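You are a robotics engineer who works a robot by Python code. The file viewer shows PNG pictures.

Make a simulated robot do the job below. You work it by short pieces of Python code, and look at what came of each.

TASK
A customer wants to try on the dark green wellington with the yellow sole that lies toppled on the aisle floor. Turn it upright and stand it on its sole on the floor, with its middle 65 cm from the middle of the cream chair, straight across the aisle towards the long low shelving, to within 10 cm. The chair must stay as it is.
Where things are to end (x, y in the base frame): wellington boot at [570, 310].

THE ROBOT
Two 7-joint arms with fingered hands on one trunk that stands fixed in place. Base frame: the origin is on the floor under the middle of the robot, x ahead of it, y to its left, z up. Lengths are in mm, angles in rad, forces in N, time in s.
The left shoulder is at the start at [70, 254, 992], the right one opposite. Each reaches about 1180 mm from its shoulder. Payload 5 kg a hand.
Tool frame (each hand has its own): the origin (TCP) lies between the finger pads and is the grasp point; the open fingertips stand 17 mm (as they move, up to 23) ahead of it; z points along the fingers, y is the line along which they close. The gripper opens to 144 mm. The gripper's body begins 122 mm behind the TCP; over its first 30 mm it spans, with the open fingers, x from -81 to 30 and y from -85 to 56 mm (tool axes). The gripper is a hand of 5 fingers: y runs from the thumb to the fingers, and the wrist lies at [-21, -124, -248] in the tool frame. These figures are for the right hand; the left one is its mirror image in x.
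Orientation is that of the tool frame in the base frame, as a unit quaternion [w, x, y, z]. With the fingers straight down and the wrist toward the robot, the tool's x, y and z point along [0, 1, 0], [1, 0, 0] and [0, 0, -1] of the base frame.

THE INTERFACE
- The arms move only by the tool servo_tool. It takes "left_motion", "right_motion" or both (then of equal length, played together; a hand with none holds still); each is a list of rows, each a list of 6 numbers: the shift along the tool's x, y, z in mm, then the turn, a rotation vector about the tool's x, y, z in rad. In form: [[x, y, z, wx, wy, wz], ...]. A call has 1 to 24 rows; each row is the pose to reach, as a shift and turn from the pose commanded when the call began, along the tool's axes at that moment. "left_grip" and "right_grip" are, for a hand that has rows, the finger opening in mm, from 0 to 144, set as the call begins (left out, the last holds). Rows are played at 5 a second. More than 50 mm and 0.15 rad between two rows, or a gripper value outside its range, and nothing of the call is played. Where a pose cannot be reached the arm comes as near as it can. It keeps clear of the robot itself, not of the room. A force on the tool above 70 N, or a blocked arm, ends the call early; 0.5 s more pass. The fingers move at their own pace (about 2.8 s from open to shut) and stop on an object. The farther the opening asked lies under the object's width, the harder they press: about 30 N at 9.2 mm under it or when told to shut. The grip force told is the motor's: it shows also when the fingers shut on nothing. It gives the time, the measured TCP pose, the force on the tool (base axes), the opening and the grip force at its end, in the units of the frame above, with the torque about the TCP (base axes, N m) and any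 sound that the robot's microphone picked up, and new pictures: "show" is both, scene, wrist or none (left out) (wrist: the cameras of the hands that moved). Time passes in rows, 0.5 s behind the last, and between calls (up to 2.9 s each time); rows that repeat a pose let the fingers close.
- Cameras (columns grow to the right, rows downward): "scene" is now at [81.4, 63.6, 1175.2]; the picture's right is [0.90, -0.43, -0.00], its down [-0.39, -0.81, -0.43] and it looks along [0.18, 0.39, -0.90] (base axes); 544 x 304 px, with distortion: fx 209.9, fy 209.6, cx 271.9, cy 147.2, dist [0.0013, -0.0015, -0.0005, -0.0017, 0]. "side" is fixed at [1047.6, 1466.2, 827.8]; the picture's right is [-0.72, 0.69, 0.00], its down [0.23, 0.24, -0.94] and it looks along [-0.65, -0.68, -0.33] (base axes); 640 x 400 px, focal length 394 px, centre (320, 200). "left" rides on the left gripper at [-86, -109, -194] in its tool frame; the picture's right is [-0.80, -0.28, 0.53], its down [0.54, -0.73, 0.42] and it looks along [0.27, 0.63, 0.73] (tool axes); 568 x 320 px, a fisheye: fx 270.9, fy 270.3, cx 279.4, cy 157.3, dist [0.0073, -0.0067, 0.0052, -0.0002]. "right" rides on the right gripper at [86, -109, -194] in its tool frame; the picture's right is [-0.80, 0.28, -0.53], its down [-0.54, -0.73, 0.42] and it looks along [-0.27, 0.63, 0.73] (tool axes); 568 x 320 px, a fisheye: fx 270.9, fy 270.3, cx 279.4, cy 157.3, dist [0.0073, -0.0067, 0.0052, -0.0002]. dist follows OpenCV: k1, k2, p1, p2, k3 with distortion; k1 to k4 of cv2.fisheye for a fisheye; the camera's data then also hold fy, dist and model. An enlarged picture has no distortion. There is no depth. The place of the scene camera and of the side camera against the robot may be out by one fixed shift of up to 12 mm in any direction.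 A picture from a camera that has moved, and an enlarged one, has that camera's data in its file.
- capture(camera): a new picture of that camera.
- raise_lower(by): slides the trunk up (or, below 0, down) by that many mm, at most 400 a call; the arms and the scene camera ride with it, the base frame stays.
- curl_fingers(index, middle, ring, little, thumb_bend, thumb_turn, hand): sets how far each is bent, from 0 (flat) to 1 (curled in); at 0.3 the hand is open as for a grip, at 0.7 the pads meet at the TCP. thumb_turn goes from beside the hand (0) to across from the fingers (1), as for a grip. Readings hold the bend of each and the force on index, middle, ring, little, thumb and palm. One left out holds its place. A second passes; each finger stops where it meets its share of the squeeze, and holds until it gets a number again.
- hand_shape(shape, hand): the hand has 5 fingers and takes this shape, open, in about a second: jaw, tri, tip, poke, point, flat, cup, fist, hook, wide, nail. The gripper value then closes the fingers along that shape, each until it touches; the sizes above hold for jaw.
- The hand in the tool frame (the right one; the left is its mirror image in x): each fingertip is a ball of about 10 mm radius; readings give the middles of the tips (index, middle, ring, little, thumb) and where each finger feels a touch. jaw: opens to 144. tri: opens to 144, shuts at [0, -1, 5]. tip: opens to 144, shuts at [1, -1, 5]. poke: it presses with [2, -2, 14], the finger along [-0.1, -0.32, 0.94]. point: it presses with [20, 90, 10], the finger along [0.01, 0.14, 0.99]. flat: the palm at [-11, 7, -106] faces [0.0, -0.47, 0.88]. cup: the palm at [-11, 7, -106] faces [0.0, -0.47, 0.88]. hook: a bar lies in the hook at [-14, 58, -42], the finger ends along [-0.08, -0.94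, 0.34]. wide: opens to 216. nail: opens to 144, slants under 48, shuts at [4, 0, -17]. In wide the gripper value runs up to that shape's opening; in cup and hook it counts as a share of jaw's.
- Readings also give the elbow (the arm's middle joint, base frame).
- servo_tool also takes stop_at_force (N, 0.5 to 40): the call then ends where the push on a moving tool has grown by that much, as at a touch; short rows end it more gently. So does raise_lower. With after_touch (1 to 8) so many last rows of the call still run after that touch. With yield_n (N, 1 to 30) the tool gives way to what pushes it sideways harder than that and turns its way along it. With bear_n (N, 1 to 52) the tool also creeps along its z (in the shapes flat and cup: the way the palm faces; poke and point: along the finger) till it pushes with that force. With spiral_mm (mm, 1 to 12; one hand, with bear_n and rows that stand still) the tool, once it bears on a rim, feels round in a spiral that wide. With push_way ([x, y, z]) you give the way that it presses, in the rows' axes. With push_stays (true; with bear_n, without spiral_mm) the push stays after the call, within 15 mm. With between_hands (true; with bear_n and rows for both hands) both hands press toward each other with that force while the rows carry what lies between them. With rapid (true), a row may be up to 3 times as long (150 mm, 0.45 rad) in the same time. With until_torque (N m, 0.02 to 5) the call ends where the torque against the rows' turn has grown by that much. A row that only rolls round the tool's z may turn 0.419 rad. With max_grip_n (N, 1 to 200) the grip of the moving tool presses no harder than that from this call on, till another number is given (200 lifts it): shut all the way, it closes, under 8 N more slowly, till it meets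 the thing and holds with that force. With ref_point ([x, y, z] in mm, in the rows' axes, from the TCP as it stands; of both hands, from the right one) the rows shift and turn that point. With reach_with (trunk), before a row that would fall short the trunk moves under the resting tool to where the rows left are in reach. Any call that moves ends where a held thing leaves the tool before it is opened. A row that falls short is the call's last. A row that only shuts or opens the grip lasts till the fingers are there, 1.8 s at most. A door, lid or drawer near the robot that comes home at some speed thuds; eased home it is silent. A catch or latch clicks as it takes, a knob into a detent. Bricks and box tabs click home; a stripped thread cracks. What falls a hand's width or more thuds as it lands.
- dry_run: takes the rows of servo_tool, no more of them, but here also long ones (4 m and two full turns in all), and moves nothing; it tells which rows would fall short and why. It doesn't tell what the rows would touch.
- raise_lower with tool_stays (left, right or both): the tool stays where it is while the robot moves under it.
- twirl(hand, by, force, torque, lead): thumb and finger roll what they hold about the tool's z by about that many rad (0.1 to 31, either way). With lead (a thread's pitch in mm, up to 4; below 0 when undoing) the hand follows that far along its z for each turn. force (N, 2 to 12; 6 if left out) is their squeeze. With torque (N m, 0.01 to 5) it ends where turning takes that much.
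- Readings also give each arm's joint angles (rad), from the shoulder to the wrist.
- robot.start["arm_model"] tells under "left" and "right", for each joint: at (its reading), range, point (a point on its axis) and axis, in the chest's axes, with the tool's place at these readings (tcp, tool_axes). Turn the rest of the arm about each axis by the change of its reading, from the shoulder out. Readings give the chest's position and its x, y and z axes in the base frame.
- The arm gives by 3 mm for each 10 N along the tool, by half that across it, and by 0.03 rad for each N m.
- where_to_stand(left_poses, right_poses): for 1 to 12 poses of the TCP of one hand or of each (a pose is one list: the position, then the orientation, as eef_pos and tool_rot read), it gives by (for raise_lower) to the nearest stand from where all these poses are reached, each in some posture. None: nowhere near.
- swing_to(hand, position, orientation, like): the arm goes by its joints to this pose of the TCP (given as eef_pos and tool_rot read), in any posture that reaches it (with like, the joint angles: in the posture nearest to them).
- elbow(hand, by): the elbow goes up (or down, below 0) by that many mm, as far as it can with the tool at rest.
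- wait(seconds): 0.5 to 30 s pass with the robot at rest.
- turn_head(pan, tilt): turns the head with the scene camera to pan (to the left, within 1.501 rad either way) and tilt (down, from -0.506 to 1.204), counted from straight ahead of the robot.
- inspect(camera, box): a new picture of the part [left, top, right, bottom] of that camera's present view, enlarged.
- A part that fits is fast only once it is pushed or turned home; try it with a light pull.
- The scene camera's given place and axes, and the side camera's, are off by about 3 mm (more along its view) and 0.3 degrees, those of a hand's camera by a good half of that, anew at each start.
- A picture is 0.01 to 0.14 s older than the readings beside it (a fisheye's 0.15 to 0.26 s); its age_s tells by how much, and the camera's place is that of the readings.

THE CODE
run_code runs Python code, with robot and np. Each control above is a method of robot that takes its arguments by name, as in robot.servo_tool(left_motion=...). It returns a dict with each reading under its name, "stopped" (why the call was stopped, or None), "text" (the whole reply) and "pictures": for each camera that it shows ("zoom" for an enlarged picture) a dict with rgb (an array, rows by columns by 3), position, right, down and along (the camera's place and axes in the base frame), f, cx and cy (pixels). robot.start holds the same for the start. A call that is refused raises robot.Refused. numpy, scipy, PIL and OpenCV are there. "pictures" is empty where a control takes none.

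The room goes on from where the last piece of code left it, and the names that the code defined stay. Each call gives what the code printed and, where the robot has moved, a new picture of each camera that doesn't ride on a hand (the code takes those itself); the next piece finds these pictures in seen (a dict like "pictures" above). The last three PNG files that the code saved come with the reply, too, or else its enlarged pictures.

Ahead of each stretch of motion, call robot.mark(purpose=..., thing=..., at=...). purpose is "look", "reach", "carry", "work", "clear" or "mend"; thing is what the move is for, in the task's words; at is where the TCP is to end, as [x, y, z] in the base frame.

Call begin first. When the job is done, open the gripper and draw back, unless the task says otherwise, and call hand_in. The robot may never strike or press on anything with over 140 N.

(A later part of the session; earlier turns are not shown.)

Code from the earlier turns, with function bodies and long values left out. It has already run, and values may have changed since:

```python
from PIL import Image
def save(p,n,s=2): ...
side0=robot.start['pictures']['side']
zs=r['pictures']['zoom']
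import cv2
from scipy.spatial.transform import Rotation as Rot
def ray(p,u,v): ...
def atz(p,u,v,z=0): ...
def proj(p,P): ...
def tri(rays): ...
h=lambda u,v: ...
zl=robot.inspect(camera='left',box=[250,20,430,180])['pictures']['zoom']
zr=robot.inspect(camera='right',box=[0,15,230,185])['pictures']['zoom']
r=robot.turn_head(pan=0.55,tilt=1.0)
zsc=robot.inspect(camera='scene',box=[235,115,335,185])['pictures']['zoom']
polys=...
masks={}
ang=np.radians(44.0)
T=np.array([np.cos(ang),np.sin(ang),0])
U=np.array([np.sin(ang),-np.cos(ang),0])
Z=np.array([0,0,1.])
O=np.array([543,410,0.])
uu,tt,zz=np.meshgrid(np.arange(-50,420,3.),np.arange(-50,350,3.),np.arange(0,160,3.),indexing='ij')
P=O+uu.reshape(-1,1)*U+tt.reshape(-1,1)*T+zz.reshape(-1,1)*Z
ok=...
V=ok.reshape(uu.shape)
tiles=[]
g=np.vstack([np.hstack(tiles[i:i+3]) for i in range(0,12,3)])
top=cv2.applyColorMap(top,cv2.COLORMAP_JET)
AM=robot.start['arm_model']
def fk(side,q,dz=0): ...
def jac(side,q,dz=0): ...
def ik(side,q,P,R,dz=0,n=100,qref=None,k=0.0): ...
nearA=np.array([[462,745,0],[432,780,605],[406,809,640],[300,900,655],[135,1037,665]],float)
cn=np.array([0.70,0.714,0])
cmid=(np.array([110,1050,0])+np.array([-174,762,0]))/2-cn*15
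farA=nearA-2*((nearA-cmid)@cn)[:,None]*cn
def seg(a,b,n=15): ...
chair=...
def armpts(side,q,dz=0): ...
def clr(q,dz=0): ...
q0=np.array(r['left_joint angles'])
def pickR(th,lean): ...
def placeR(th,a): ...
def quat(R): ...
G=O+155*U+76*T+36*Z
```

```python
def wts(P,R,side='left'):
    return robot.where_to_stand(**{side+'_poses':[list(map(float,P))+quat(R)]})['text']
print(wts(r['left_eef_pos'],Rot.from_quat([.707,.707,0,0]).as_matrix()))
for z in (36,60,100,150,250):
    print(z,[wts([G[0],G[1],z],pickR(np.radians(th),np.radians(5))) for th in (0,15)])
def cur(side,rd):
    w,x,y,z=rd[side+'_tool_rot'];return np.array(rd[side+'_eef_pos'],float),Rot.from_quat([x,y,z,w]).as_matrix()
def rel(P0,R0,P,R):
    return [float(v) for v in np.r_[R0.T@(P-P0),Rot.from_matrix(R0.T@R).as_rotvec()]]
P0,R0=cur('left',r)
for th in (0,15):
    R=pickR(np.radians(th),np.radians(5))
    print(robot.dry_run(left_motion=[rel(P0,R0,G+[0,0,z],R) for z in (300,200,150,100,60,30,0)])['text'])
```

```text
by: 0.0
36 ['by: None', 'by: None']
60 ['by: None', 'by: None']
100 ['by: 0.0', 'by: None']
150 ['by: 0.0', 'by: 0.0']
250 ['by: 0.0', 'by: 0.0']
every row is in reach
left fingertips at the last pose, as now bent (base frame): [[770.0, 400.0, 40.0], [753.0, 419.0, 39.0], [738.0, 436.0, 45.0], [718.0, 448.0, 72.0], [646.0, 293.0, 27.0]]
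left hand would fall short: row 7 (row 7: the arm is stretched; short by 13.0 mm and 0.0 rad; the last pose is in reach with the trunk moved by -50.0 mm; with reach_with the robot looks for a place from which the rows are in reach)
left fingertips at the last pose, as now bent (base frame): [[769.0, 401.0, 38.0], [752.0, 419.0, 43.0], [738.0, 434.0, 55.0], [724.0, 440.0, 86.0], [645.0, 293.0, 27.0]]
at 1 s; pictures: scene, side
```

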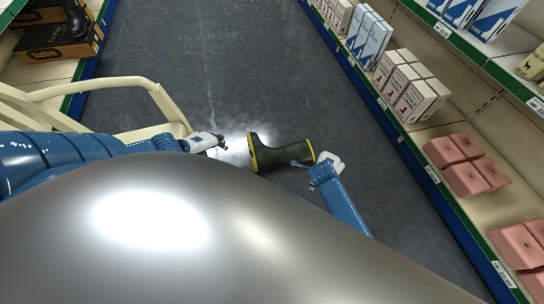

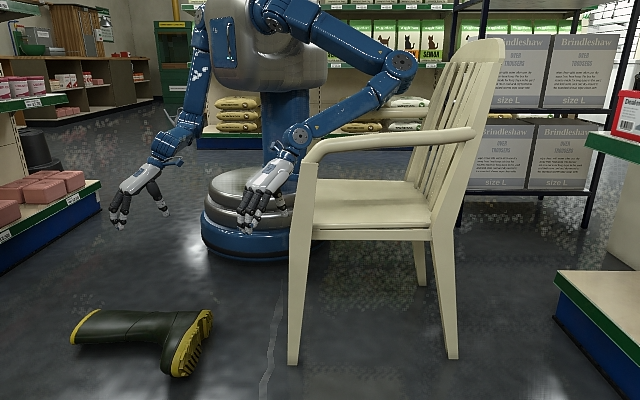

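```python
from scipy.spatial.transform import Slerp
def interp(P0,R0,P1,R1,n):
    s=Slerp([0,1],Rot.from_matrix([R0,R1]))
    return [(P0+(P1-P0)*k/n,s(k/n).as_matrix()) for k in range(1,n+1)]
def sim(q,path,dz=0,qref=None,k=0,verbose=True,side='left'):
    out=[]
    for i,(P,R) in enumerate(path):
        q,e1,e2=ik(side,q,P,R,dz,n=15,qref=qref,k=k)
        out.append(q)
        if verbose: print(i,P.round(),q,'elb',fk(side,q,dz)[2][3].round(),'wr',fk(side,q,dz)[2][5].round(),'clr',round(clr(q,dz)),'e',round(e1),round(e2,2))
    return out
th=np.radians(12);Rp=pickR(th,np.radians(5))
pre=G+[0,0,190]
for dz in (0,100):
    print('dz',dz)
    o=sim(q0,interp(P0+[0,0,dz],R0,np.array([600,440,480.]),Rot.from_rotvec([0,0,.4]).as_matrix()@R0,7)+interp(np.array([600,440,480.]),Rot.from_rotvec([0,0,.4]).as_matrix()@R0,pre+[0,0,dz],Rp,6),dz)
print('swing candidates')
for q3 in (-1,-0.5,0,0.5,1,1.5,2):
    q,e1,e2=ik('left',[0.3,0.3,q3,1.2,-q3,0,0],pre,Rp,0)
    cs=[round(clr(q0+(q-q0)*s)) for s in np.linspace(0,1,11)]
    print(q,round(e1),fk('left',q)[2][3].round(),cs)
```

```text
dz 0
0 [409. 505. 368.] [-0.79  0.89  0.19  2.1   0.43 -0.7   0.57] elb [-110.  622.  763.] wr [284. 519. 616.] clr -1 e 0 0.0
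1 [441. 494. 386.] [-0.68  0.88  0.15  2.13  0.41 -0.82  0.62] elb [-89. 616. 740.] wr [315. 501. 635.] clr -8 e 0 0.0
2 [473. 483. 405.] [-0.56  0.86  0.11  2.14  0.39 -0.94  0.67] elb [-63. 610. 717.] wr [347. 483. 654.] clr -19 e 0 0.0
3 [505. 472. 424.] [-0.44  0.84  0.06  2.14  0.37 -1.06  0.72] elb [-31. 603. 695.] wr [379. 465. 672.] clr -26 e 0 0.0
4 [536. 462. 443.] [-0.31  0.82  0.    2.14  0.35 -1.17  0.76] elb [  4. 594. 676.] wr [411. 447. 691.] clr -18 e 0 0.0
5 [568. 451. 461.] [-0.19  0.79 -0.05  2.12  0.32 -1.28  0.79] elb [ 42. 583. 659.] wr [444. 429. 710.] clr -8 e 0 0.0
6 [600. 440. 480.] [-0.06  0.75 -0.1   2.1   0.29 -1.38  0.82] elb [ 82. 569. 644.] wr [477. 412. 728.] clr 4 e 0 0.0
7 [618. 425. 438.] [-0.01  0.67 -0.2   2.01  0.15 -1.39  0.87] elb [101. 538. 620.] wr [499. 380. 685.] clr -11 e 0 0.0
8 [635. 410. 395.] [ 0.04  0.59 -0.28  1.91  0.01 -1.39  0.92] elb [120. 504. 598.] wr [522. 349. 642.] clr -20 e 0 0.0
9 [653. 396. 353.] [ 0.09  0.51 -0.34  1.78 -0.11 -1.38  0.98] elb [140. 470. 581.] wr [545. 318. 598.] clr -22 e 0 0.0
10 [670. 381. 311.] [ 0.14  0.43 -0.39  1.64 -0.22 -1.36  1.04] elb [163. 434. 569.] wr [570. 287. 553.] clr -10 e 0 0.0
11 [688. 366. 268.] [ 0.2   0.34 -0.43  1.47 -0.32 -1.34  1.12] elb [189. 397. 561.] wr [596. 257. 507.] clr 19 e 0 0.0
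12 [705. 351. 226.] [ 0.27  0.26 -0.46  1.27 -0.42 -1.31  1.21] elb [221. 359. 560.] wr [622. 228. 461.] clr 58 e 0 0.0
dz 100
0 [409. 505. 454.] [-0.76  0.88  0.16  2.08  0.42 -0.68  0.56] elb [-109.  617.  855.] wr [284. 519. 702.] clr 73 e 0 0.0
1 [441. 494. 458.] [-0.65  0.84  0.11  2.07  0.38 -0.79  0.6 ] elb [-88. 605. 825.] wr [315. 501. 706.] clr 62 e 0 0.0
2 [473. 483. 462.] [-0.53  0.81  0.06  2.06  0.35 -0.88  0.64] elb [-64. 592. 795.] wr [347. 483. 711.] clr 48 e 0 0.0
3 [505. 472. 467.] [-0.42  0.76  0.01  2.04  0.31 -0.97  0.67] elb [-37. 577. 768.] wr [379. 465. 715.] clr 32 e 0 0.0
4 [536. 462. 471.] [-0.31  0.72 -0.04  2.01  0.26 -1.06  0.7 ] elb [ -7. 560. 744.] wr [411. 447. 720.] clr 14 e 0 0.0
5 [568. 451. 476.] [-0.21  0.67 -0.08  1.98  0.22 -1.13  0.73] elb [ 25. 541. 724.] wr [444. 429. 724.] clr 3 e 0 0.0
6 [600. 440. 480.] [-0.12  0.62 -0.12  1.94  0.17 -1.2   0.76] elb [ 59. 522. 707.] wr [477. 412. 728.] clr -1 e 0 0.0
7 [618. 425. 454.] [-0.06  0.54 -0.17  1.86  0.04 -1.23  0.81] elb [ 80. 490. 687.] wr [499. 380. 702.] clr -16 e 0 0.0
8 [635. 410. 429.] [-0.    0.47 -0.22  1.78 -0.08 -1.25  0.86] elb [102. 458. 671.] wr [522. 349. 675.] clr -23 e 0 0.0
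9 [653. 396. 403.] [ 0.05  0.4  -0.26  1.68 -0.2  -1.27  0.92] elb [126. 427. 659.] wr [545. 318. 648.] clr -14 e 0 0.0
10 [670. 381. 377.] [ 0.11  0.33 -0.3   1.56 -0.3  -1.27  0.98] elb [151. 395. 652.] wr [570. 287. 620.] clr 6 e 0 0.0
11 [688. 366. 352.] [ 0.17  0.26 -0.33  1.43 -0.4  -1.28  1.06] elb [179. 364. 649.] wr [596. 257. 591.] clr 40 e 0 0.0
12 [705. 351. 326.] [ 0.24  0.2  -0.35  1.27 -0.5  -1.28  1.14] elb [211. 332. 651.] wr [622. 228. 561.] clr 82 e 0 0.0
swing candidates
[ 0.27 -0.33  0.45  1.27 -1.04 -0.87  0.68] 0 [217. 115. 568.] [3, -42, -69, -30, -1, -53, -36, 31, 108, 164, 214]
[ 0.3  -0.38  0.54  1.27 -1.09 -0.82  0.64] 0 [226.  96. 578.] [3, -43, -69, -28, -3, -56, -27, 43, 124, 179, 228]
[ 0.3  -0.38  0.54  1.27 -1.09 -0.82  0.64] 0 [226.  96. 578.] [3, -43, -69, -28, -3, -56, -27, 43, 124, 179, 228]
[ 0.3  -0.38  0.54  1.27 -1.09 -0.82  0.64] 0 [226.  96. 578.] [3, -43, -69, -28, -3, -56, -27, 43, 124, 179, 228]
[ 0.3  -0.38  0.54  1.27 -1.09 -0.82  0.64] 0 [226.  96. 578.] [3, -43, -69, -28, -3, -56, -27, 43, 124, 179, 228]
[ 0.3  -0.38  0.54  1.27 -1.09 -0.82  0.64] 0 [226.  96. 578.] [3, -43, -69, -28, -3, -56, -27, 43, 124, 179, 228]
[ 1.3  -0.38  2.55  1.27 -1.53  0.3  -0.36] 24 [487.  97. 847.] [3, -28, -65, -67, -64, -34, -24, -2, -64, 56, 345]
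at 1 s; pictures: none, as the robot has not moved
```

```python
for uv in [(402,440),(402,470),(408,410),(418,370)]:
    o,d=ray(side0,*h(*uv)); s=-(o[:2]@d[:2])/(d[:2]@d[:2]); X=o+s*d; print('base tangent',X,np.linalg.norm(X[:2]))
def elbow_sim(q,by,dz=0):
    P,R,pts,_=fk('left',q,dz); z0=pts[3][2]; q=q.copy(); tr=[]
    for _ in range(300):
        p,Rc,pts,J=jac('left',q,dz); n=np.linalg.svd(J)[2][-1]
        g=(fk('left',q+1e-3*n,dz)[2][3][2]-pts[3][2])
        if abs(g)<0.01 or (pts[3][2]-z0)*np.sign(by)>=abs(by):break
        q,_,_=ik('left',q+0.02*n*np.sign(g)*np.sign(by),P,R,dz,n=5); tr.append(clr(q,dz))
    return q,tr
for by in (120,180,220):
    q1,tr=elbow_sim(q0,by); print('BY',by,q1,fk('left',q1)[2][3],np.array(tr[::4]).round())
    o=sim(q1,interp(P0,R0,pre+[0,0,40],Rp,8)+interp(pre+[0,0,40],Rp,G+[0,0,50],Rp,3))
```

```text
base tangent [ 281.17 -134.62  143.85] 311.7292412571632
base tangent [ 288.15 -136.54   69.82] 318.86141684528707
base tangent [ 261.67 -128.93  214.04] 291.7037729954776
base tangent [ 232.3  -119.44  305.56] 261.2087992508745
BY 120 [-1.01  1.35  0.02  2.09 -0.13 -0.5   1.46] [  2.17 709.76 907.62] [ 6. 16. 26. 36. 37. 37. 37. 37. 37. 37. 37. 37. 37. 37. 37. 37.]
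0 [418. 495. 339.] [-0.6   1.28 -0.3   2.06 -0.01 -0.67  1.36] elb [ 14. 698. 852.] wr [293. 497. 587.] clr 86 e 0 0.0
1 [459. 475. 328.] [-0.39  1.13 -0.4   2.04  0.05 -0.84  1.25] elb [ 20. 671. 784.] wr [335. 457. 577.] clr 89 e 0 0.0
2 [500. 454. 318.] [-0.23  0.99 -0.46  1.99  0.04 -1.    1.19] elb [ 38. 636. 722.] wr [378. 418. 565.] clr 48 e 0 0.0
3 [541. 433. 308.] [-0.11  0.85 -0.5   1.91 -0.   -1.13  1.17] elb [ 66. 594. 669.] wr [424. 378. 554.] clr 18 e 0 0.0
4 [582. 413. 297.] [ 0.01  0.72 -0.53  1.82 -0.07 -1.24  1.17] elb [102. 549. 629.] wr [471. 339. 541.] clr -1 e 0 0.0
5 [623. 392. 287.] [ 0.11  0.6  -0.56  1.7  -0.14 -1.33  1.19] elb [142. 502. 601.] wr [520. 301. 529.] clr -4 e 0 0.0
6 [664. 372. 276.] [ 0.21  0.49 -0.58  1.55 -0.21 -1.39  1.22] elb [187. 454. 584.] wr [570. 264. 515.] clr 12 e 0 0.0
7 [705. 351. 266.] [ 0.32  0.37 -0.6   1.38 -0.28 -1.43  1.27] elb [234. 405. 579.] wr [622. 228. 501.] clr 54 e 0 0.0
8 [705. 351. 206.] [ 0.33  0.33 -0.62  1.21 -0.32 -1.31  1.34] elb [241. 385. 575.] wr [622. 228. 441.] clr 64 e 0 0.0
9 [705. 351. 146.] [ 0.36  0.27 -0.65  1.   -0.36 -1.17  1.42] elb [256. 358. 574.] wr [622. 228. 381.] clr 85 e 0 0.0
10 [705. 351.  86.] [ 0.43  0.19 -0.68  0.7  -0.42 -1.01  1.53] elb [287. 318. 581.] wr [622. 228. 321.] clr 122 e 0 0.0
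BY 180 [-0.69  1.54 -0.43  2.09 -0.37 -0.55  1.86] [ 75.71 720.23 949.29] [ 6. 16. 26. 36. 37. 37. 37. 37. 37. 37. 37. 37. 37. 37. 37. 37. 37. 37.
 37. 37. 37. 37. 37. 37. 37. 37.]
0 [418. 495. 339.] [-0.5   1.34 -0.44  2.06 -0.07 -0.67  1.48] elb [ 39. 705. 870.] wr [293. 497. 587.] clr 86 e 0 0.0
1 [459. 475. 328.] [-0.32  1.18 -0.5   2.04  0.03 -0.84  1.33] elb [ 37. 680. 800.] wr [335. 457. 577.] clr 109 e 0 0.0
2 [500. 454. 318.] [-0.18  1.04 -0.54  1.99  0.04 -1.    1.26] elb [ 52. 646. 736.] wr [378. 418. 565.] clr 70 e 0 0.0
3 [541. 433. 308.] [-0.07  0.89 -0.57  1.91  0.   -1.13  1.23] elb [ 78. 606. 683.] wr [424. 378. 554.] clr 38 e 0 0.0
4 [582. 413. 297.] [ 0.04  0.76 -0.59  1.82 -0.05 -1.25  1.22] elb [112. 562. 641.] wr [471. 339. 541.] clr 16 e 0 0.0
5 [623. 392. 287.] [ 0.14  0.64 -0.62  1.7  -0.12 -1.33  1.23] elb [152. 515. 611.] wr [520. 301. 529.] clr 10 e 0 0.0
6 [664. 372. 276.] [ 0.24  0.52 -0.64  1.55 -0.18 -1.4   1.26] elb [195. 466. 593.] wr [570. 264. 515.] clr 22 e 0 0.0
7 [705. 351. 266.] [ 0.34  0.4  -0.65  1.38 -0.24 -1.44  1.31] elb [241. 416. 586.] wr [622. 228. 501.] clr 59 e 0 0.0
8 [705. 351. 206.] [ 0.35  0.35 -0.68  1.21 -0.28 -1.32  1.37] elb [247. 394. 581.] wr [622. 228. 441.] clr 67 e 0 0.0
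9 [705. 351. 146.] [ 0.38  0.29 -0.7   1.   -0.33 -1.18  1.45] elb [261. 366. 578.] wr [622. 228. 381.] clr 87 e 0 0.0
10 [705. 351.  86.] [ 0.44  0.2  -0.73  0.7  -0.39 -1.01  1.55] elb [290. 323. 584.] wr [622. 228. 321.] clr 123 e 0 0.0
BY 220 [-0.69  1.54 -0.43  2.09 -0.37 -0.55  1.86] [ 75.71 720.23 949.29] [ 6. 16. 26. 36. 37. 37. 37. 37. 37. 37. 37. 37. 37. 37. 37. 37. 37. 37.
 37. 37. 37. 37. 37. 37. 37. 37.]
0 [418. 495. 339.] [-0.5   1.34 -0.44  2.06 -0.07 -0.67  1.48] elb [ 39. 705. 870.] wr [293. 497. 587.] clr 86 e 0 0.0
1 [459. 475. 328.] [-0.32  1.18 -0.5   2.04  0.03 -0.84  1.33] elb [ 37. 680. 800.] wr [335. 457. 577.] clr 109 e 0 0.0
2 [500. 454. 318.] [-0.18  1.04 -0.54  1.99  0.04 -1.    1.26] elb [ 52. 646. 736.] wr [378. 418. 565.] clr 70 e 0 0.0
3 [541. 433. 308.] [-0.07  0.89 -0.57  1.91  0.   -1.13  1.23] elb [ 78. 606. 683.] wr [424. 378. 554.] clr 38 e 0 0.0
4 [582. 413. 297.] [ 0.04  0.76 -0.59  1.82 -0.05 -1.25  1.22] elb [112. 562. 641.] wr [471. 339. 541.] clr 16 e 0 0.0
5 [623. 392. 287.] [ 0.14  0.64 -0.62  1.7  -0.12 -1.33  1.23] elb [152. 515. 611.] wr [520. 301. 529.] clr 10 e 0 0.0
6 [664. 372. 276.] [ 0.24  0.52 -0.64  1.55 -0.18 -1.4   1.26] elb [195. 466. 593.] wr [570. 264. 515.] clr 22 e 0 0.0
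7 [705. 351. 266.] [ 0.34  0.4  -0.65  1.38 -0.24 -1.44  1.31] elb [241. 416. 586.] wr [622. 228. 501.] clr 59 e 0 0.0
8 [705. 351. 206.] [ 0.35  0.35 -0.68  1.21 -0.28 -1.32  1.37] elb [247. 394. 581.] wr [622. 228. 441.] clr 67 e 0 0.0
9 [705. 351. 146.] [ 0.38  0.29 -0.7   1.   -0.33 -1.18  1.45] elb [261. 366. 578.] wr [622. 228. 381.] clr 87 e 0 0.0
10 [705. 351.  86.] [ 0.44  0.2  -0.73  0.7  -0.39 -1.01  1.55] elb [290. 323. 584.] wr [622. 228. 321.] clr 123 e 0 0.0
at 1 s; pictures: none, as the robot has not moved
```

```python
def family(q,P,R,dz,step=0.12,N=60):
    q,e1,e2=ik('left',q,P,R,dz); res=[q]
    rg=np.array(AM['left']['range'])
    for sgn in (1,-1):
        qq=q.copy();pn=None;lst=[]
        for _ in range(N):
            J=jac('left',qq,dz)[3];n=np.linalg.svd(J)[2][-1]
            if pn is None: n*=sgn*np.sign(n[2])
            elif n@pn<0:n=-n
            pn=n; q2,e1,e2=ik('left',qq+step*n,P,R,dz,n=8)
            if e1>1 or e2>.01 or np.linalg.norm(q2-qq)<0.3*step:break
            qq=q2;lst.append(qq)
        res=res+lst if sgn==1 else lst[::-1]+res
    return res
print('pre')
for dz in (0,):
  fam=family([0.33,0.33,-0.62,1.21,-0.32,-1.31,1.34],pre,Rp,dz)
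  for q in fam[::4]:
    print(q,fk('left',q,dz)[2][3].round(),round(clr(q,dz)),[min(round(clr(q0+(q-q0)*s,d)) for s in np.linspace(0,1,21)) for d in (0,100,200)])
goal=np.array([570,310,0.])
for a in (-60,-45,-25):
  for dz in (-60,40):
    R=placeR(th,np.radians(a));P=goal-60*R[:,1]+[0,0,175]
    fam=family([0.1,0.3,-1.0,1.0,0,0,0],P,R,dz)
    print('a',a,'dz',dz,'wrist',fk('left',fam[0],dz)[2][5].round())
    for q in fam[::6]:
        print('   ',q,fk('left',q,dz)[2][3].round(),round(clr(q,dz)))
```

```text
pre
[ 1.3   0.34 -2.55  1.27  0.83 -1.06  2.35] [493. 388. 843.] 296 [-60, -9, 55]
[ 1.16  0.47 -2.22  1.27  0.64 -1.2   2.18] [455. 440. 800.] 265 [-51, 8, 71]
[ 0.98  0.55 -1.88  1.27  0.45 -1.3   2.01] [409. 470. 751.] 227 [-46, 18, 84]
[ 0.79  0.57 -1.53  1.27  0.26 -1.36  1.84] [361. 478. 701.] 183 [-46, 20, 89]
[ 0.59  0.54 -1.19  1.27  0.06 -1.39  1.66] [313. 466. 652.] 132 [-54, 14, 85]
[ 0.42  0.45 -0.86  1.27 -0.14 -1.38  1.47] [268. 432. 606.] 84 [-73, -5, 70]
[ 0.29  0.3  -0.54  1.27 -0.36 -1.33  1.27] [229. 376. 568.] 57 [-74, -41, 42]
[ 0.22  0.12 -0.23  1.27 -0.58 -1.23  1.07] [203. 301. 544.] 80 [-68, -73, 15]
[ 0.2  -0.08  0.07  1.27 -0.79 -1.09  0.88] [196. 216. 541.] 137 [-77, -80, 3]
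[ 0.25 -0.28  0.37  1.27 -0.99 -0.92  0.72] [211. 134. 560.] 199 [-69, -68, -2]
a -60 dz -60 wrist [287. 432. 206.]
    [ 0.77  0.62 -2.52  1.22  1.95  1.44  1.17] [321. 510. 631.] 44
    [ 0.54  0.78 -2.01  1.22  1.62  1.19  1.11] [238. 558. 618.] -11
    [ 0.24  0.81 -1.49  1.22  1.3   0.97  1.14] [156. 569. 595.] -52
    [-0.02  0.75 -0.99  1.22  0.93  0.78  1.26] [ 80. 550. 568.] -54
    [-0.2   0.61 -0.59  1.22  0.46  0.64  1.51] [ 20. 506. 539.] -61
    [-0.29  0.45 -0.27  1.22 -0.07  0.61  1.83] [-18. 448. 513.] -54
    [-0.31  0.26  0.03  1.22 -0.6   0.67  2.15] [-35. 375. 490.] -60
    [-0.26  0.04  0.37  1.22 -1.11  0.86  2.38] [-21. 284. 472.] -10
    [-0.12 -0.18  0.78  1.22 -1.54  1.14  2.47] [ 38. 192. 467.] 44
    [ 0.11 -0.32  1.25  1.22 -1.92  1.42  2.42] [130. 136. 481.] 85
    [ 0.38 -0.34  1.73  1.22 -2.29  1.66  2.28] [231. 128. 509.] 109
    [ 0.62 -0.25  2.18  1.22 -2.7   1.82  2.06] [321. 165. 545.] 112
a -60 dz 40 wrist [287. 432. 206.]
    [ 0.53  0.4  -2.55  0.68  2.05  1.41  1.42] [266. 417. 638.] 58
    [ 0.4   0.5  -2.03  0.68  1.61  1.25  1.38] [222. 450. 634.] 23
    [ 0.24  0.53 -1.51  0.68  1.16  1.1   1.41] [171. 459. 623.] -7
    [ 0.09  0.49 -1.02  0.68  0.69  0.97  1.51] [124. 446. 607.] -34
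    [-0.02  0.39 -0.56  0.68  0.19  0.91  1.68] [ 89. 414. 591.] -64
    [-0.07  0.26 -0.13  0.68 -0.34  0.92  1.87] [ 72. 370. 577.] -46
    [-0.06  0.12  0.3   0.68 -0.86  1.01  2.03] [ 76. 318. 567.] -10
    [ 0.02 -0.02  0.77  0.68 -1.36  1.16  2.11] [104. 270. 564.] 39
    [ 0.16 -0.1   1.25  0.68 -1.84  1.33  2.1 ] [153. 239. 570.] 80
    [ 0.32 -0.11  1.75  0.68 -2.3   1.49  2.02] [209. 235. 584.] 100
    [ 0.46 -0.05  2.24  0.68 -2.77  1.59  1.88] [258. 259. 602.] 105
a -45 dz -60 wrist [265. 354. 206.]
    [ 0.77  0.54 -2.53  1.3   2.27  1.58  1.07] [333. 478. 616.] 76
    [ 0.53  0.71 -2.03  1.3   1.94  1.35  0.93] [245. 534. 600.] 3
    [ 0.23  0.76 -1.51  1.3   1.65  1.11  0.87] [153. 549. 577.] -45
    [-0.06  0.68 -0.99  1.3   1.33  0.86  0.9 ] [ 64. 526. 550.] -63
    [-0.26  0.52 -0.56  1.3   0.91  0.64  1.05] [ -8. 469. 522.] -58
    [-0.34  0.34 -0.25  1.3   0.39  0.51  1.36] [-48. 401. 502.] -44
    [-0.37  0.18 -0.02  1.3  -0.16  0.49  1.73] [-63. 335. 489.] -7
    [-0.35  0.    0.23  1.3  -0.7   0.57  2.08] [-58. 261. 480.] 27
    [-0.26 -0.21  0.57  1.3  -1.2   0.77  2.32] [-19. 172. 478.] 63
a -45 dz 40 wrist [265. 354. 206.]
    [ 0.55  0.35 -2.54  0.81  2.35  1.48  1.28] [279. 396. 637.] 90
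    [ 0.4   0.47 -2.03  0.81  1.93  1.32  1.18] [224. 438. 629.] 45
    [ 0.21  0.51 -1.51  0.81  1.52  1.13  1.15] [160. 450. 615.] 1
    [ 0.03  0.46 -1.01  0.81  1.08  0.95  1.2 ] [100. 432. 599.] -61
    [-0.1   0.34 -0.56  0.81  0.58  0.82  1.36] [ 55. 391. 583.] -51
    [-0.15  0.19 -0.16  0.81  0.05  0.77  1.58] [ 33. 338. 571.] -16
    [-0.15  0.04  0.22  0.81 -0.49  0.81  1.81] [ 33. 279. 564.] 33
    [-0.08 -0.11  0.63  0.81 -1.01  0.93  1.99] [ 60. 220. 563.] 69
    [ 0.06 -0.23  1.1   0.81 -1.49  1.12  2.06] [112. 177. 570.] 91
    [ 0.24 -0.27  1.6   0.81 -1.92  1.31  2.03] [180. 162. 585.] 96
    [ 0.43 -0.22  2.1   0.81 -2.35  1.48  1.92] [245. 181. 602.] 96
    [ 0.56 -0.1   2.55  0.81 -2.77  1.58  1.77] [291. 225. 619.] 96
a -25 dz -60 wrist [268. 247. 206.]
    [ 0.77  0.39 -2.53  1.33  2.71  1.77  1.07] [356. 413. 597.] 136
    [ 0.55  0.57 -2.07  1.33  2.33  1.61  0.84] [271. 478. 573.] 54
    [ 0.26  0.63 -1.56  1.33  2.02  1.39  0.69] [173. 499. 546.] -13
    [-0.03  0.56 -1.05  1.33  1.72  1.13  0.6 ] [ 74. 476. 519.] -77
    [-0.25  0.38 -0.58  1.33  1.36  0.84  0.62] [-12. 407. 496.] -29
    [-0.35  0.14 -0.21  1.33  0.89  0.59  0.79] [-58. 313. 484.] 49
    [-0.37 -0.05  0.05  1.33  0.36  0.47  1.12] [-65. 233. 482.] 99
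    [-0.34 -0.2   0.27  1.33 -0.19  0.46  1.51] [-53. 168. 486.] 127
    [-0.27 -0.36  0.52  1.33 -0.73  0.54  1.86] [-20. 104. 496.] 148
a -25 dz 40 wrist [268. 247. 206.]
    [ 0.57  0.23 -2.54  0.85  2.77  1.59  1.21] [292. 341. 628.] 137
    [ 0.42  0.36 -2.05  0.85  2.34  1.47  1.04] [237. 388. 615.] 73
    [ 0.22  0.4  -1.53  0.85  1.92  1.3   0.93] [168. 403. 598.] 6
    [ 0.03  0.35 -1.02  0.85  1.5   1.1   0.9 ] [101. 383. 582.] -36
    [-0.11  0.22 -0.55  0.85  1.04  0.91  0.97] [ 50. 335. 570.] 10
    [-0.17  0.05 -0.14  0.85  0.52  0.78  1.15] [ 26. 273. 565.] 65
    [-0.16 -0.11  0.23  0.85 -0.02  0.73  1.39] [ 29. 212. 566.] 115
    [-0.09 -0.25  0.61  0.85 -0.56  0.78  1.63] [ 55. 157. 572.] 147
    [ 0.04 -0.36  1.05  0.85 -1.06  0.91  1.8 ] [103. 115. 584.] 153
at 1 s; pictures: none, as the robot has not moved
```

```python
th=np.radians(15);Rp=pickR(th,np.radians(3));G=O+158*U+76*T+33*Z;pre=G+[0,0,170]
q1,_=elbow_sim(q0,150);print(q1,fk('left',q1)[2][3])
fam=family([0.79,0.57,-1.53,1.27,0.26,-1.36,1.84],pre,Rp,0)
for q in fam[:20:3]:
    print(q,fk('left',q)[2][3].round(),[round(clr(q1+(q-q1)*s)) for s in np.linspace(0,1,11)])
qp=min(fam,key=lambda q:abs(q[2]+1.7))
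for s in np.linspace(0,1,11):
    p,R,pts,_=fk('left',q1+(qp-q1)*s);print(p.round(),pts[3].round(),R[:,2])
dz=-60
o=sim(qp,interp(pre+[0,0,dz],Rp,G,Rp,3),dz)
for a in (-10,5,20):
    print('a',a)
    Rq=placeR(th,np.radians(a));Pq=goal-60*Rq[:,1]+[0,0,178]
    o2=sim(o[-1],interp(G,Rp,G+[0,0,90],Rp,1)+interp(G+[0,0,90],Rp,Pq+[0,0,70],Rq,8)+interp(Pq+[0,0,70],Rq,Pq,Rq,1),dz)
    print([ (round(q[2],1),round(clr(q,dz))) for q in family(o2[-1],Pq,Rq,dz)[::5]])
```

```text
[-0.96  1.49 -0.12  2.09 -0.31 -0.53  1.75] [ 53.39 718.85 937.93]
[ 1.25  0.29 -2.55  1.15  0.92 -1.03  2.24] [491. 368. 822.] [37, -10, -31, -10, -3, 21, 60, 116, 181, 244, 292]
[ 1.17  0.39 -2.31  1.15  0.77 -1.13  2.14] [467. 405. 795.] [37, -5, -25, -13, 2, 22, 58, 102, 163, 221, 272]
[ 1.05  0.46 -2.06  1.15  0.62 -1.22  2.02] [437. 433. 762.] [37, 0, -25, -13, 5, 21, 53, 90, 141, 195, 247]
[ 0.92  0.5  -1.8   1.15  0.46 -1.29  1.9 ] [404. 448. 727.] [37, 5, -20, -16, 11, 24, 48, 80, 117, 166, 217]
[ 0.79  0.51 -1.54  1.15  0.31 -1.33  1.78] [370. 452. 692.] [37, 9, -14, -15, 13, 23, 44, 63, 91, 134, 184]
[ 0.65  0.49 -1.28  1.15  0.14 -1.36  1.65] [336. 445. 657.] [37, 14, -11, -13, 11, 25, 40, 43, 64, 101, 149]
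[ 0.53  0.44 -1.02  1.15 -0.02 -1.37  1.52] [303. 427. 624.] [37, 19, -6, -12, 3, 25, 23, 19, 33, 66, 116]
[375. 512. 351.] [ 53. 719. 938.] [-0.  0. -1.]
[370. 559. 315.] [ 27. 711. 901.] [-0.01  0.02 -1.  ]
[364. 580. 272.] [ 15. 699. 855.] [-0.04  0.02 -1.  ]
[364. 575. 225.] [ 20. 681. 805.] [-0.07 -0.01 -1.  ]
[375. 549. 179.] [ 41. 658. 756.] [-0.11 -0.04 -0.99]
[399. 508. 142.] [ 79. 631. 714.] [-0.15 -0.06 -0.99]
[437. 462. 117.] [130. 600. 682.] [-0.18 -0.06 -0.98]
[487. 418. 109.] [192. 566. 664.] [-0.2  -0.04 -0.98]
[550. 383. 118.] [259. 530. 664.] [-0.21  0.02 -0.98]
[623. 360. 148.] [328. 491. 681.] [-0.19  0.11 -0.98]
[707. 349. 203.] [393. 451. 715.] [-0.14  0.22 -0.96]
0 [707. 349. 106.] [ 0.84  0.45 -1.72  1.03  0.4  -1.23  1.87] elb [391. 425. 636.] wr [639. 223. 345.] clr 160 e 0 0.0
1 [707. 349.  70.] [ 0.8   0.38 -1.72  0.87  0.39 -1.15  1.86] elb [387. 394. 616.] wr [639. 223. 308.] clr 157 e 0 0.0
2 [707. 349.  33.] [ 0.76  0.29 -1.72  0.67  0.39 -1.05  1.85] elb [381. 351. 595.] wr [639. 223. 271.] clr 158 e 0 0.0
a -10
0 [707. 349. 123.] [ 0.86  0.48 -1.71  1.09  0.4  -1.27  1.87] elb [392. 438. 645.] wr [639. 223. 361.] clr 162 e 0 0.0
1 [689. 337. 139.] [ 0.82  0.58 -1.7   1.29  0.27 -1.28  2.12] elb [367. 481. 649.] wr [586. 229. 374.] clr 148 e 0 0.0
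2 [670. 325. 154.] [ 0.77  0.66 -1.68  1.44  0.11 -1.3   2.36] elb [339. 511. 647.] wr [534. 232. 378.] clr 134 e 0 0.0
3 [652. 312. 170.] [ 0.71  0.71 -1.67  1.55 -0.05 -1.33  2.6 ] elb [312. 530. 641.] wr [483. 232. 376.] clr 118 e 0 0.0
4 [634. 300. 186.] [ 0.63  0.73 -1.65  1.62 -0.23 -1.37  2.82] elb [287. 540. 630.] wr [435. 229. 367.] clr 101 e 0 0.0
5 [615. 288. 201.] [ 0.49  0.74 -1.54  1.65 -0.44 -1.41  2.98] elb [244. 541. 605.] wr [391. 221. 353.] clr 68 e 1 0.01
6 [597. 275. 217.] [ 0.16  0.67 -1.17  1.65 -0.76 -1.34  2.98] elb [145. 520. 553.] wr [353. 209. 335.] clr -16 e 3 0.05
7 [578. 263. 232.] [-0.15  0.49 -0.76  1.63 -1.13 -1.14  2.98] elb [ 31. 450. 507.] wr [321. 192. 314.] clr -59 e 7 0.12
8 [560. 251. 248.] [-0.28  0.33 -0.57  1.58 -1.43 -1.05  2.98] elb [-25. 387. 492.] wr [295. 174. 292.] clr 5 e 19 0.34
9 [560. 251. 178.] [-0.23  0.27 -0.57  1.35 -1.55 -1.02  2.98] elb [ -4. 360. 480.] wr [293. 178. 223.] clr 13 e 28 0.53
[(np.float64(-0.6), 18)]
a 5
0 [707. 349. 123.] [ 0.86  0.48 -1.71  1.09  0.4  -1.27  1.87] elb [392. 438. 645.] wr [639. 223. 361.] clr 162 e 0 0.0
1 [691. 337. 139.] [ 0.82  0.56 -1.7   1.27  0.26 -1.31  2.14] elb [369. 473. 646.] wr [589. 221. 370.] clr 149 e 0 0.0
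2 [674. 324. 154.] [ 0.77  0.62 -1.68  1.41  0.11 -1.37  2.4 ] elb [345. 496. 640.] wr [539. 216. 372.] clr 134 e 0 0.0
3 [658. 312. 170.] [ 0.71  0.65 -1.67  1.5  -0.04 -1.44  2.64] elb [322. 508. 629.] wr [493. 207. 368.] clr 119 e 0 0.0
4 [641. 300. 186.] [ 0.64  0.65 -1.65  1.56 -0.18 -1.51  2.86] elb [301. 510. 615.] wr [450. 194. 358.] clr 101 e 0 0.0
5 [625. 287. 201.] [ 0.47  0.64 -1.49  1.58 -0.4  -1.57  2.98] elb [253. 503. 580.] wr [413. 177. 344.] clr 59 e 1 0.01
6 [608. 275. 217.] [ 0.18  0.55 -1.14  1.57 -0.74 -1.52  2.98] elb [160. 471. 526.] wr [382. 156. 327.] clr -25 e 2 0.04
7 [592. 263. 232.] [-0.08  0.36 -0.76  1.54 -1.11 -1.37  2.98] elb [ 59. 394. 484.] wr [358. 132. 309.] clr -43 e 6 0.11
8 [575. 250. 248.] [-0.2   0.18 -0.57  1.49 -1.4  -1.27  2.98] elb [  8. 320. 471.] wr [340. 107. 292.] clr 45 e 16 0.3
9 [575. 250. 178.] [-0.16  0.11 -0.52  1.25 -1.51 -1.21  2.98] elb [ 26. 287. 465.] wr [338. 109. 222.] clr 64 e 26 0.47
[(np.float64(-0.5), 81)]
a 20
0 [707. 349. 123.] [ 0.86  0.48 -1.71  1.09  0.4  -1.27  1.87] elb [392. 438. 645.] wr [639. 223. 361.] clr 162 e 0 0.0
1 [693. 337. 139.] [ 0.82  0.54 -1.7   1.25  0.26 -1.35  2.16] elb [372. 465. 642.] wr [592. 214. 367.] clr 149 e 0 0.0
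2 [678. 325. 154.] [ 0.77  0.58 -1.68  1.37  0.12 -1.43  2.42] elb [351. 480. 633.] wr [547. 200. 365.] clr 135 e 0 0.0
3 [664. 313. 170.] [ 0.71  0.59 -1.66  1.44 -0.01 -1.53  2.67] elb [333. 483. 619.] wr [506. 183. 359.] clr 120 e 0 0.0
4 [649. 301. 186.] [ 0.65  0.57 -1.64  1.47 -0.13 -1.64  2.89] elb [316. 478. 601.] wr [471. 162. 348.] clr 104 e 0 0.0
5 [634. 289. 201.] [ 0.46  0.54 -1.43  1.48 -0.37 -1.71  2.98] elb [262. 462. 558.] wr [442. 138. 334.] clr 58 e 1 0.02
6 [620. 277. 217.] [ 0.21  0.42 -1.08  1.45 -0.73 -1.68  2.98] elb [176. 417. 505.] wr [421. 111. 319.] clr -3 e 2 0.05
7 [605. 266. 232.] [-0.01  0.21 -0.71  1.41 -1.13 -1.54  2.98] elb [ 91. 329. 469.] wr [408.  83. 304.] clr 6 e 6 0.12
8 [591. 254. 248.] [-0.09  0.04 -0.52  1.35 -1.4  -1.47  2.98] elb [ 55. 254. 462.] wr [400.  54. 292.] clr 85 e 17 0.31
9 [591. 254. 178.] [-0.05 -0.03 -0.44  1.09 -1.49 -1.39  2.98] elb [ 77. 222. 463.] wr [397.  56. 222.] clr 108 e 26 0.49
[(np.float64(-0.4), 121)]
at 1 s; pictures: none, as the robot has not moved
```

```python
def flip(q):
    q=np.array(q);q[4]+=np.pi;q[5]*=-1;q[6]-=np.pi;return q
dzp=-65
fam=family(flip([0.44,0.2,-0.5,0.7,-0.6,-1.0,1.4]),G,Rp,dzp)
for q in fam[::3]:
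    print(q,fk('left',q,dzp)[2][3].round(),round(clr(q,dzp)),[min(round(clr(q0+(q-q0)*s,d)) for s in np.linspace(0,1,21)) for d in (150,200,250,300)])
qg=min(fam,key=lambda q:abs(q[2]+0.3))
print('swing path H=250')
for s in np.linspace(0,1,11):
    p,R,pts,_=fk('left',q0+(qg-q0)*s,250);print(p.round(),pts[3].round(),R[:,2],round(clr(q0+(qg-q0)*s,250)))
for a in (10,20,30):
    print('a',a)
    Rq=placeR(th,np.radians(a));Pq=goal-58*Rq[:,1]+[0,0,178]
    dz=80;L=dz-dzp
    o2=sim(qg,interp(G+[0,0,L],Rp,Pq+[0,0,70],Rq,8),dz)
    print([ (float(round(q[2],1)),round(clr(q,dz-70))) for q in family(o2[-1],Pq,Rq,dz-70)[::5]])
```

```text
[ 0.47  0.2  -0.74  0.71  2.81  1.07 -1.67] [301. 321. 524.] 109 [-14, 20, 55, 95]
[ 0.42  0.12 -0.47  0.71  2.61  1.03 -1.77] [286. 294. 512.] 113 [-24, 11, 50, 89]
[ 0.39  0.04 -0.22  0.71  2.41  0.98 -1.86] [277. 263. 506.] 123 [-33, 3, 44, 84]
[ 0.38 -0.05  0.04  0.71  2.2   0.9  -1.94] [274. 230. 505.] 140 [-38, -3, 39, 80]
[ 0.39 -0.14  0.3   0.71  1.99  0.82 -2.01] [278. 198. 510.] 160 [-43, -6, 38, 78]
[ 0.43 -0.22  0.55  0.71  1.77  0.73 -2.05] [288. 169. 520.] 179 [-44, -5, 39, 79]
[ 0.48 -0.28  0.81  0.71  1.55  0.64 -2.06] [303. 146. 534.] 197 [-42, -1, 27, 53]
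[ 0.55 -0.33  1.05  0.71  1.31  0.55 -2.04] [320. 129. 550.] 212 [-37, -23, -3, 26]
[ 0.62 -0.36  1.28  0.71  1.06  0.48 -1.98] [339. 119. 566.] 223 [-63, -48, -29, -3]
[ 0.69 -0.37  1.48  0.71  0.79  0.43 -1.89] [356. 115. 581.] 232 [-65, -60, -56, -30]
[ 0.75 -0.37  1.67  0.71  0.52  0.39 -1.77] [372. 115. 595.] 239 [-60, -59, -56, -58]
[ 0.8  -0.36  1.83  0.71  0.24  0.37 -1.62] [386. 119. 608.] 243 [-58, -63, -68, -64]
[ 0.85 -0.35  1.99  0.71 -0.04  0.36 -1.47] [399. 124. 619.] 247 [-61, -54, -52, -45]
[ 0.9  -0.32  2.15  0.71 -0.32  0.37 -1.32] [412. 133. 630.] 249 [-67, -57, -50, -41]
[ 0.94 -0.29  2.32  0.71 -0.6   0.4  -1.19] [424. 145. 640.] 251 [-54, -69, -46, -47]
[ 0.99 -0.24  2.5   0.71 -0.88  0.44 -1.07] [436. 160. 649.] 251 [-57, -61, -43, -38]
swing path H=250
[375. 512. 601.] [-129.  626. 1037.] [-0.  0. -1.] 135
[418. 505. 576.] [-122.  600.  990.] [ 0.11 -0.1  -0.99] 141
[471. 502. 558.] [-106.  571.  944.] [ 0.26 -0.17 -0.95] 140
[528. 507. 544.] [-79. 540. 901.] [ 0.42 -0.17 -0.89] 101
[583. 518. 527.] [-43. 506. 863.] [ 0.54 -0.11 -0.83] 69
[630. 528. 504.] [  1. 471. 831.] [ 0.61 -0.01 -0.79] 49
[668. 531. 471.] [ 52. 434. 809.] [ 0.59  0.11 -0.8 ] 50
[694. 517. 431.] [108. 395. 796.] [ 0.49  0.21 -0.84] 80
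[709. 482. 391.] [165. 355. 794.] [ 0.32  0.26 -0.91] 126
[713. 424. 360.] [223. 315. 803.] [ 0.1   0.26 -0.96] 184
[707. 349. 348.] [279. 274. 822.] [-0.14  0.22 -0.96] 247
a 10
0 [692. 337. 187.] [ 0.25  0.09 -0.28  0.93  2.42  0.98 -1.65] elb [216. 284. 627.] wr [590. 219. 417.] clr 112 e 0 0.0
1 [676. 325. 196.] [ 0.13  0.09 -0.27  1.06  2.32  0.94 -1.41] elb [165. 285. 613.] wr [541. 211. 411.] clr 79 e 0 0.0
2 [660. 313. 204.] [ 0.05  0.08 -0.26  1.13  2.18  0.9  -1.12] elb [124. 280. 606.] wr [497. 200. 399.] clr 68 e 0 0.0
3 [644. 301. 213.] [-0.02  0.06 -0.27  1.15  2.    0.88 -0.8 ] elb [ 94. 271. 603.] wr [456. 184. 382.] clr 70 e 0 0.0
4 [628. 289. 222.] [-0.06  0.04 -0.29  1.13  1.82  0.91 -0.44] elb [ 75. 263. 602.] wr [422. 165. 362.] clr 79 e 0 0.0
5 [612. 277. 230.] [-0.07  0.02 -0.33  1.07  1.67  0.98 -0.09] elb [ 68. 253. 602.] wr [394. 142. 338.] clr 89 e 0 0.0
6 [596. 265. 239.] [-0.06 -0.   -0.37  0.98  1.55  1.09  0.23] elb [ 73. 239. 602.] wr [373. 116. 315.] clr 102 e 0 0.0
7 [580. 253. 248.] [-0.03 -0.04 -0.4   0.85  1.47  1.22  0.54] elb [ 89. 219. 604.] wr [360.  88. 292.] clr 122 e 0 0.0
[(-1.8, 118), (-1.4, 77), (-1.0, 61), (-0.6, 86), (-0.2, 136), (0.1, 185)]
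a 20
0 [693. 337. 187.] [ 0.26  0.08 -0.29  0.91  2.4   1.   -1.61] elb [220. 281. 628.] wr [592. 214. 415.] clr 117 e 0 0.0
1 [678. 326. 196.] [ 0.15  0.08 -0.28  1.02  2.28  0.98 -1.35] elb [174. 279. 615.] wr [546. 201. 407.] clr 90 e 0 0.0
2 [663. 314. 204.] [ 0.08  0.06 -0.28  1.07  2.13  0.97 -1.04] elb [139. 271. 608.] wr [506. 184. 393.] clr 81 e 0 0.0
3 [649. 302. 213.] [ 0.03  0.04 -0.3   1.08  1.96  0.99 -0.72] elb [115. 260. 604.] wr [470. 163. 376.] clr 84 e 0 0.0
4 [634. 291. 222.] [ 0.    0.01 -0.32  1.04  1.81  1.04 -0.38] elb [104. 248. 603.] wr [442. 139. 355.] clr 95 e 0 0.0
5 [619. 279. 230.] [ 0.   -0.02 -0.35  0.97  1.69  1.13 -0.05] elb [104. 232. 604.] wr [421. 113. 333.] clr 110 e 0 0.0
6 [605. 267. 239.] [ 0.03 -0.06 -0.37  0.85  1.61  1.24  0.26] elb [117. 212. 606.] wr [408.  84. 311.] clr 131 e 0 0.0
7 [590. 255. 248.] [ 0.09 -0.11 -0.38  0.69  1.55  1.36  0.57] elb [142. 187. 613.] wr [402.  55. 292.] clr 159 e 0 0.0
[(-1.7, 138), (-1.3, 116), (-0.9, 116), (-0.5, 139), (-0.1, 175), (0.3, 211)]
a 30
0 [694. 338. 187.] [ 0.27  0.07 -0.3   0.88  2.37  1.01 -1.58] elb [225. 277. 629.] wr [594. 209. 412.] clr 123 e 0 0.0
1 [680. 327. 196.] [ 0.18  0.06 -0.29  0.98  2.24  1.02 -1.29] elb [185. 272. 617.] wr [552. 191. 402.] clr 101 e 0 0.0
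2 [667. 316. 204.] [ 0.12  0.04 -0.3   1.01  2.09  1.04 -0.97] elb [156. 262. 610.] wr [516. 169. 387.] clr 96 e 0 0.0
3 [653. 304. 213.] [ 0.08  0.01 -0.32  0.99  1.94  1.09 -0.64] elb [140. 248. 608.] wr [487. 144. 368.] clr 103 e 0 0.0
4 [640. 293. 222.] [ 0.08 -0.02 -0.34  0.93  1.81  1.17 -0.32] elb [137. 231. 608.] wr [465. 117. 348.] clr 118 e 0 0.0
5 [626. 282. 230.] [ 0.1  -0.07 -0.35  0.82  1.72  1.26  0.01] elb [147. 210. 611.] wr [452.  88. 327.] clr 140 e 0 0.0
6 [613. 271. 239.] [ 0.15 -0.12 -0.35  0.67  1.67  1.37  0.33] elb [172. 184. 619.] wr [446.  58. 308.] clr 169 e 0 0.0
7 [599. 260. 248.] [ 0.26 -0.19 -0.34  0.41  1.64  1.47  0.69] elb [220. 153. 638.] wr [449.  29. 292.] clr 213 e 0 0.0
[(-1.5, 183), (-1.2, 178), (-0.8, 179), (-0.3, 189), (0.1, 205), (0.5, 223)]
at 1 s; pictures: none, as the robot has not moved
```

```python
def ease(n):
    s=np.arange(1,n+1)/n; return 0.6*(3*s**2-2*s**3)+0.4*s
def rows(P0,R0,P1,R1,n):
    sl=Slerp([0,1],Rot.from_matrix([R0,R1]))
    return [rel(P0,R0,P0+(P1-P0)*s,sl(min(s,1)).as_matrix()) for s in ease(n)]
def brief(r,sides=('left',)):
    print('t',r['clock'],'stopped',r['stopped'],'chest',r['chest position'],'travel',r['trunk travel left (down, up)'])
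    for s in sides:
        for k in ('eef_pos','tool_rot','ft_force','moment','finger_gap','finger_force','finger forces','joint angles','elbow'):
            print(' ',s,k,r.get(s+'_'+k))
    extra=[k for k in r if k not in robot.start and k not in('text','pictures')]
    for k in extra: print(' ',k,r[k])
PR,RR=cur('right',r)
tgt=np.array([560,-230,320.])
rr=rows(PR,RR,tgt,RR,9)
d=robot.dry_run(right_motion=rr);print(d['text'])
if 'every row is in reach' in d['text']:
    robot.mark(purpose='clear',thing='wellington boot',at=tgt.tolist())
    r=robot.servo_tool(right_motion=rr);brief(r,('right','left'))
    robot.mark(purpose='reach',thing='wellington boot',at=[float(v) for v in G.round()])
    r=robot.raise_lower(by=270);brief(r)
```

```text
every row is in reach
right fingertips at the last pose, as now bent (base frame): [[640.0, -221.0, 315.0], [641.0, -246.0, 314.0], [642.0, -269.0, 321.0], [639.0, -291.0, 347.0], [476.0, -230.0, 317.0]]
t 3.5 stopped None chest [2.0, -0.2, 990.6] travel [-89.0, 851.0]
  right eef_pos [558.4, -229.8, 320.1]
  right tool_rot [0.0, 0.708, 0.707, 0.0]
  right ft_force [0.8, -0.1, -0.1]
  right moment [0.02, 0.0, -0.03]
  right finger_gap 143.7
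  right finger_force 0.0
  right finger forces [0.0, 0.0, 0.0, 0.0, 0.0, 0.0]
  right joint angles [0.049, 0.709, -0.698, 1.97, 0.058, -1.077, 0.923]
  right elbow [117.8, -540.0, 622.0]
  left eef_pos [377.4, 515.6, 349.1]
  left tool_rot [0.0, 0.707, 0.707, -0.001]
  left ft_force [-0.1, 0.4, -0.4]
  left moment [0.01, 0.01, 0.01]
  left finger_gap 143.7
  left finger_force 0.1
  left finger forces [0.0, 0.0, 0.1, 0.0, 0.0, 0.0]
  left joint angles [-0.89, 0.909, 0.211, 2.082, 0.449, -0.579, 0.522]
  left elbow [-126.0, 629.1, 787.4]
  right joints allow a turn about the tool's z of [1.92, -4.363]
t 7.3 stopped None chest [2.9, 2.3, 1260.3] travel [-359.0, 581.0]
  left eef_pos [376.4, 514.1, 618.8]
  left tool_rot [0.0, 0.707, 0.707, -0.001]
  left ft_force [-0.9, 0.8, 0.8]
  left moment [-0.01, -0.03, 0.01]
  left finger_gap 143.7
  left finger_force 0.1
  left finger forces [0.0, 0.1, 0.0, 0.1, 0.0, 0.0]
  left joint angles [-0.888, 0.908, 0.209, 2.082, 0.447, -0.581, 0.52]
  left elbow [-122.2, 626.5, 1057.0]
at 7 s; pictures: scene, side
```

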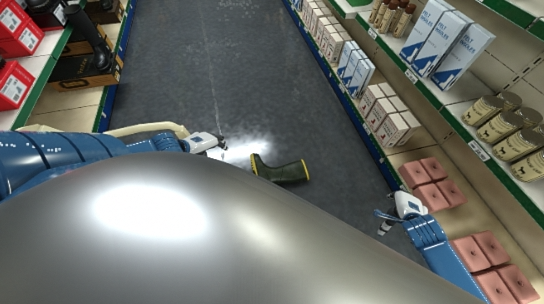

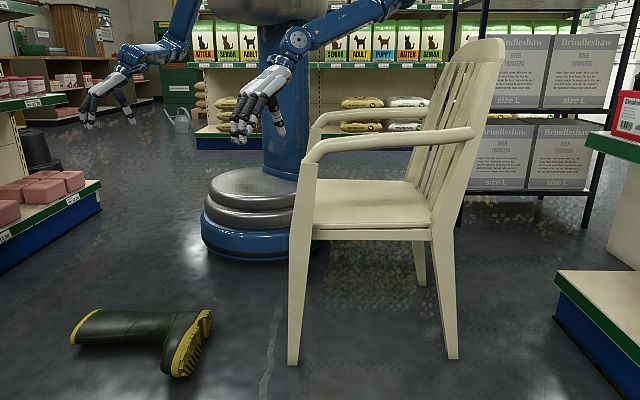

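```python
print('model far arm px',proj(seen['side'],farA))
print('seen post top',atz(seen['side'],316,128,605))
qn=np.array(r['left_joint angles']);H=r['chest position'][2]-991
hov=G+[0,0,H+62]
fam=family(qg,hov,Rp,H); qh=min(fam,key=lambda q:abs(q[2]+0.3))
print(qh,hov,[round(clr(qn+(qh-qn)*s,H)) for s in np.linspace(0,1,11)])
if np.linalg.norm(proj(seen['side'],farA[1])[0]-[316,128])<8:
    try:
        r=robot.swing_to(hand='left',position=[float(v) for v in hov],orientation=quat(Rp),like=[float(v) for v in qh]);brief(r)
        p1=robot.capture(camera='left')['pictures']['left'];save(p1,'l.png')
    except robot.Refused as e: print('refused',e)
```

```text
model far arm px [[303.58 277.25]
 [314.12 128.44]
 [324.99 118.49]
 [364.54 114.61]
 [426.84 112.42]]
seen post top [ 70.35 420.31 605.  ]
[ 0.4   0.07 -0.3   0.69  2.47  0.99 -1.82] [707.43 349.14 364.3 ] [146, 147, 157, 118, 86, 64, 66, 95, 141, 198, 263]
t 13.4 stopped None chest [5.3, -1.4, 1261.3] travel [-359.0, 581.0]
  left eef_pos [706.3, 348.5, 364.1]
  left tool_rot [-0.109, 0.384, 0.914, 0.078]
  left ft_force [0.1, -0.3, 0.9]
  left moment [0.03, 0.0, 0.01]
  left finger_gap 143.9
  left finger_force 0.0
  left finger forces [0.0, 0.0, 0.0, 0.0, 0.1, 0.0]
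  left joint angles [0.377, 0.051, -0.25, 0.719, 2.424, 0.984, -1.843]
  left elbow [273.3, 269.0, 838.3]
at 13 s; pictures: scene, side, l.png
```

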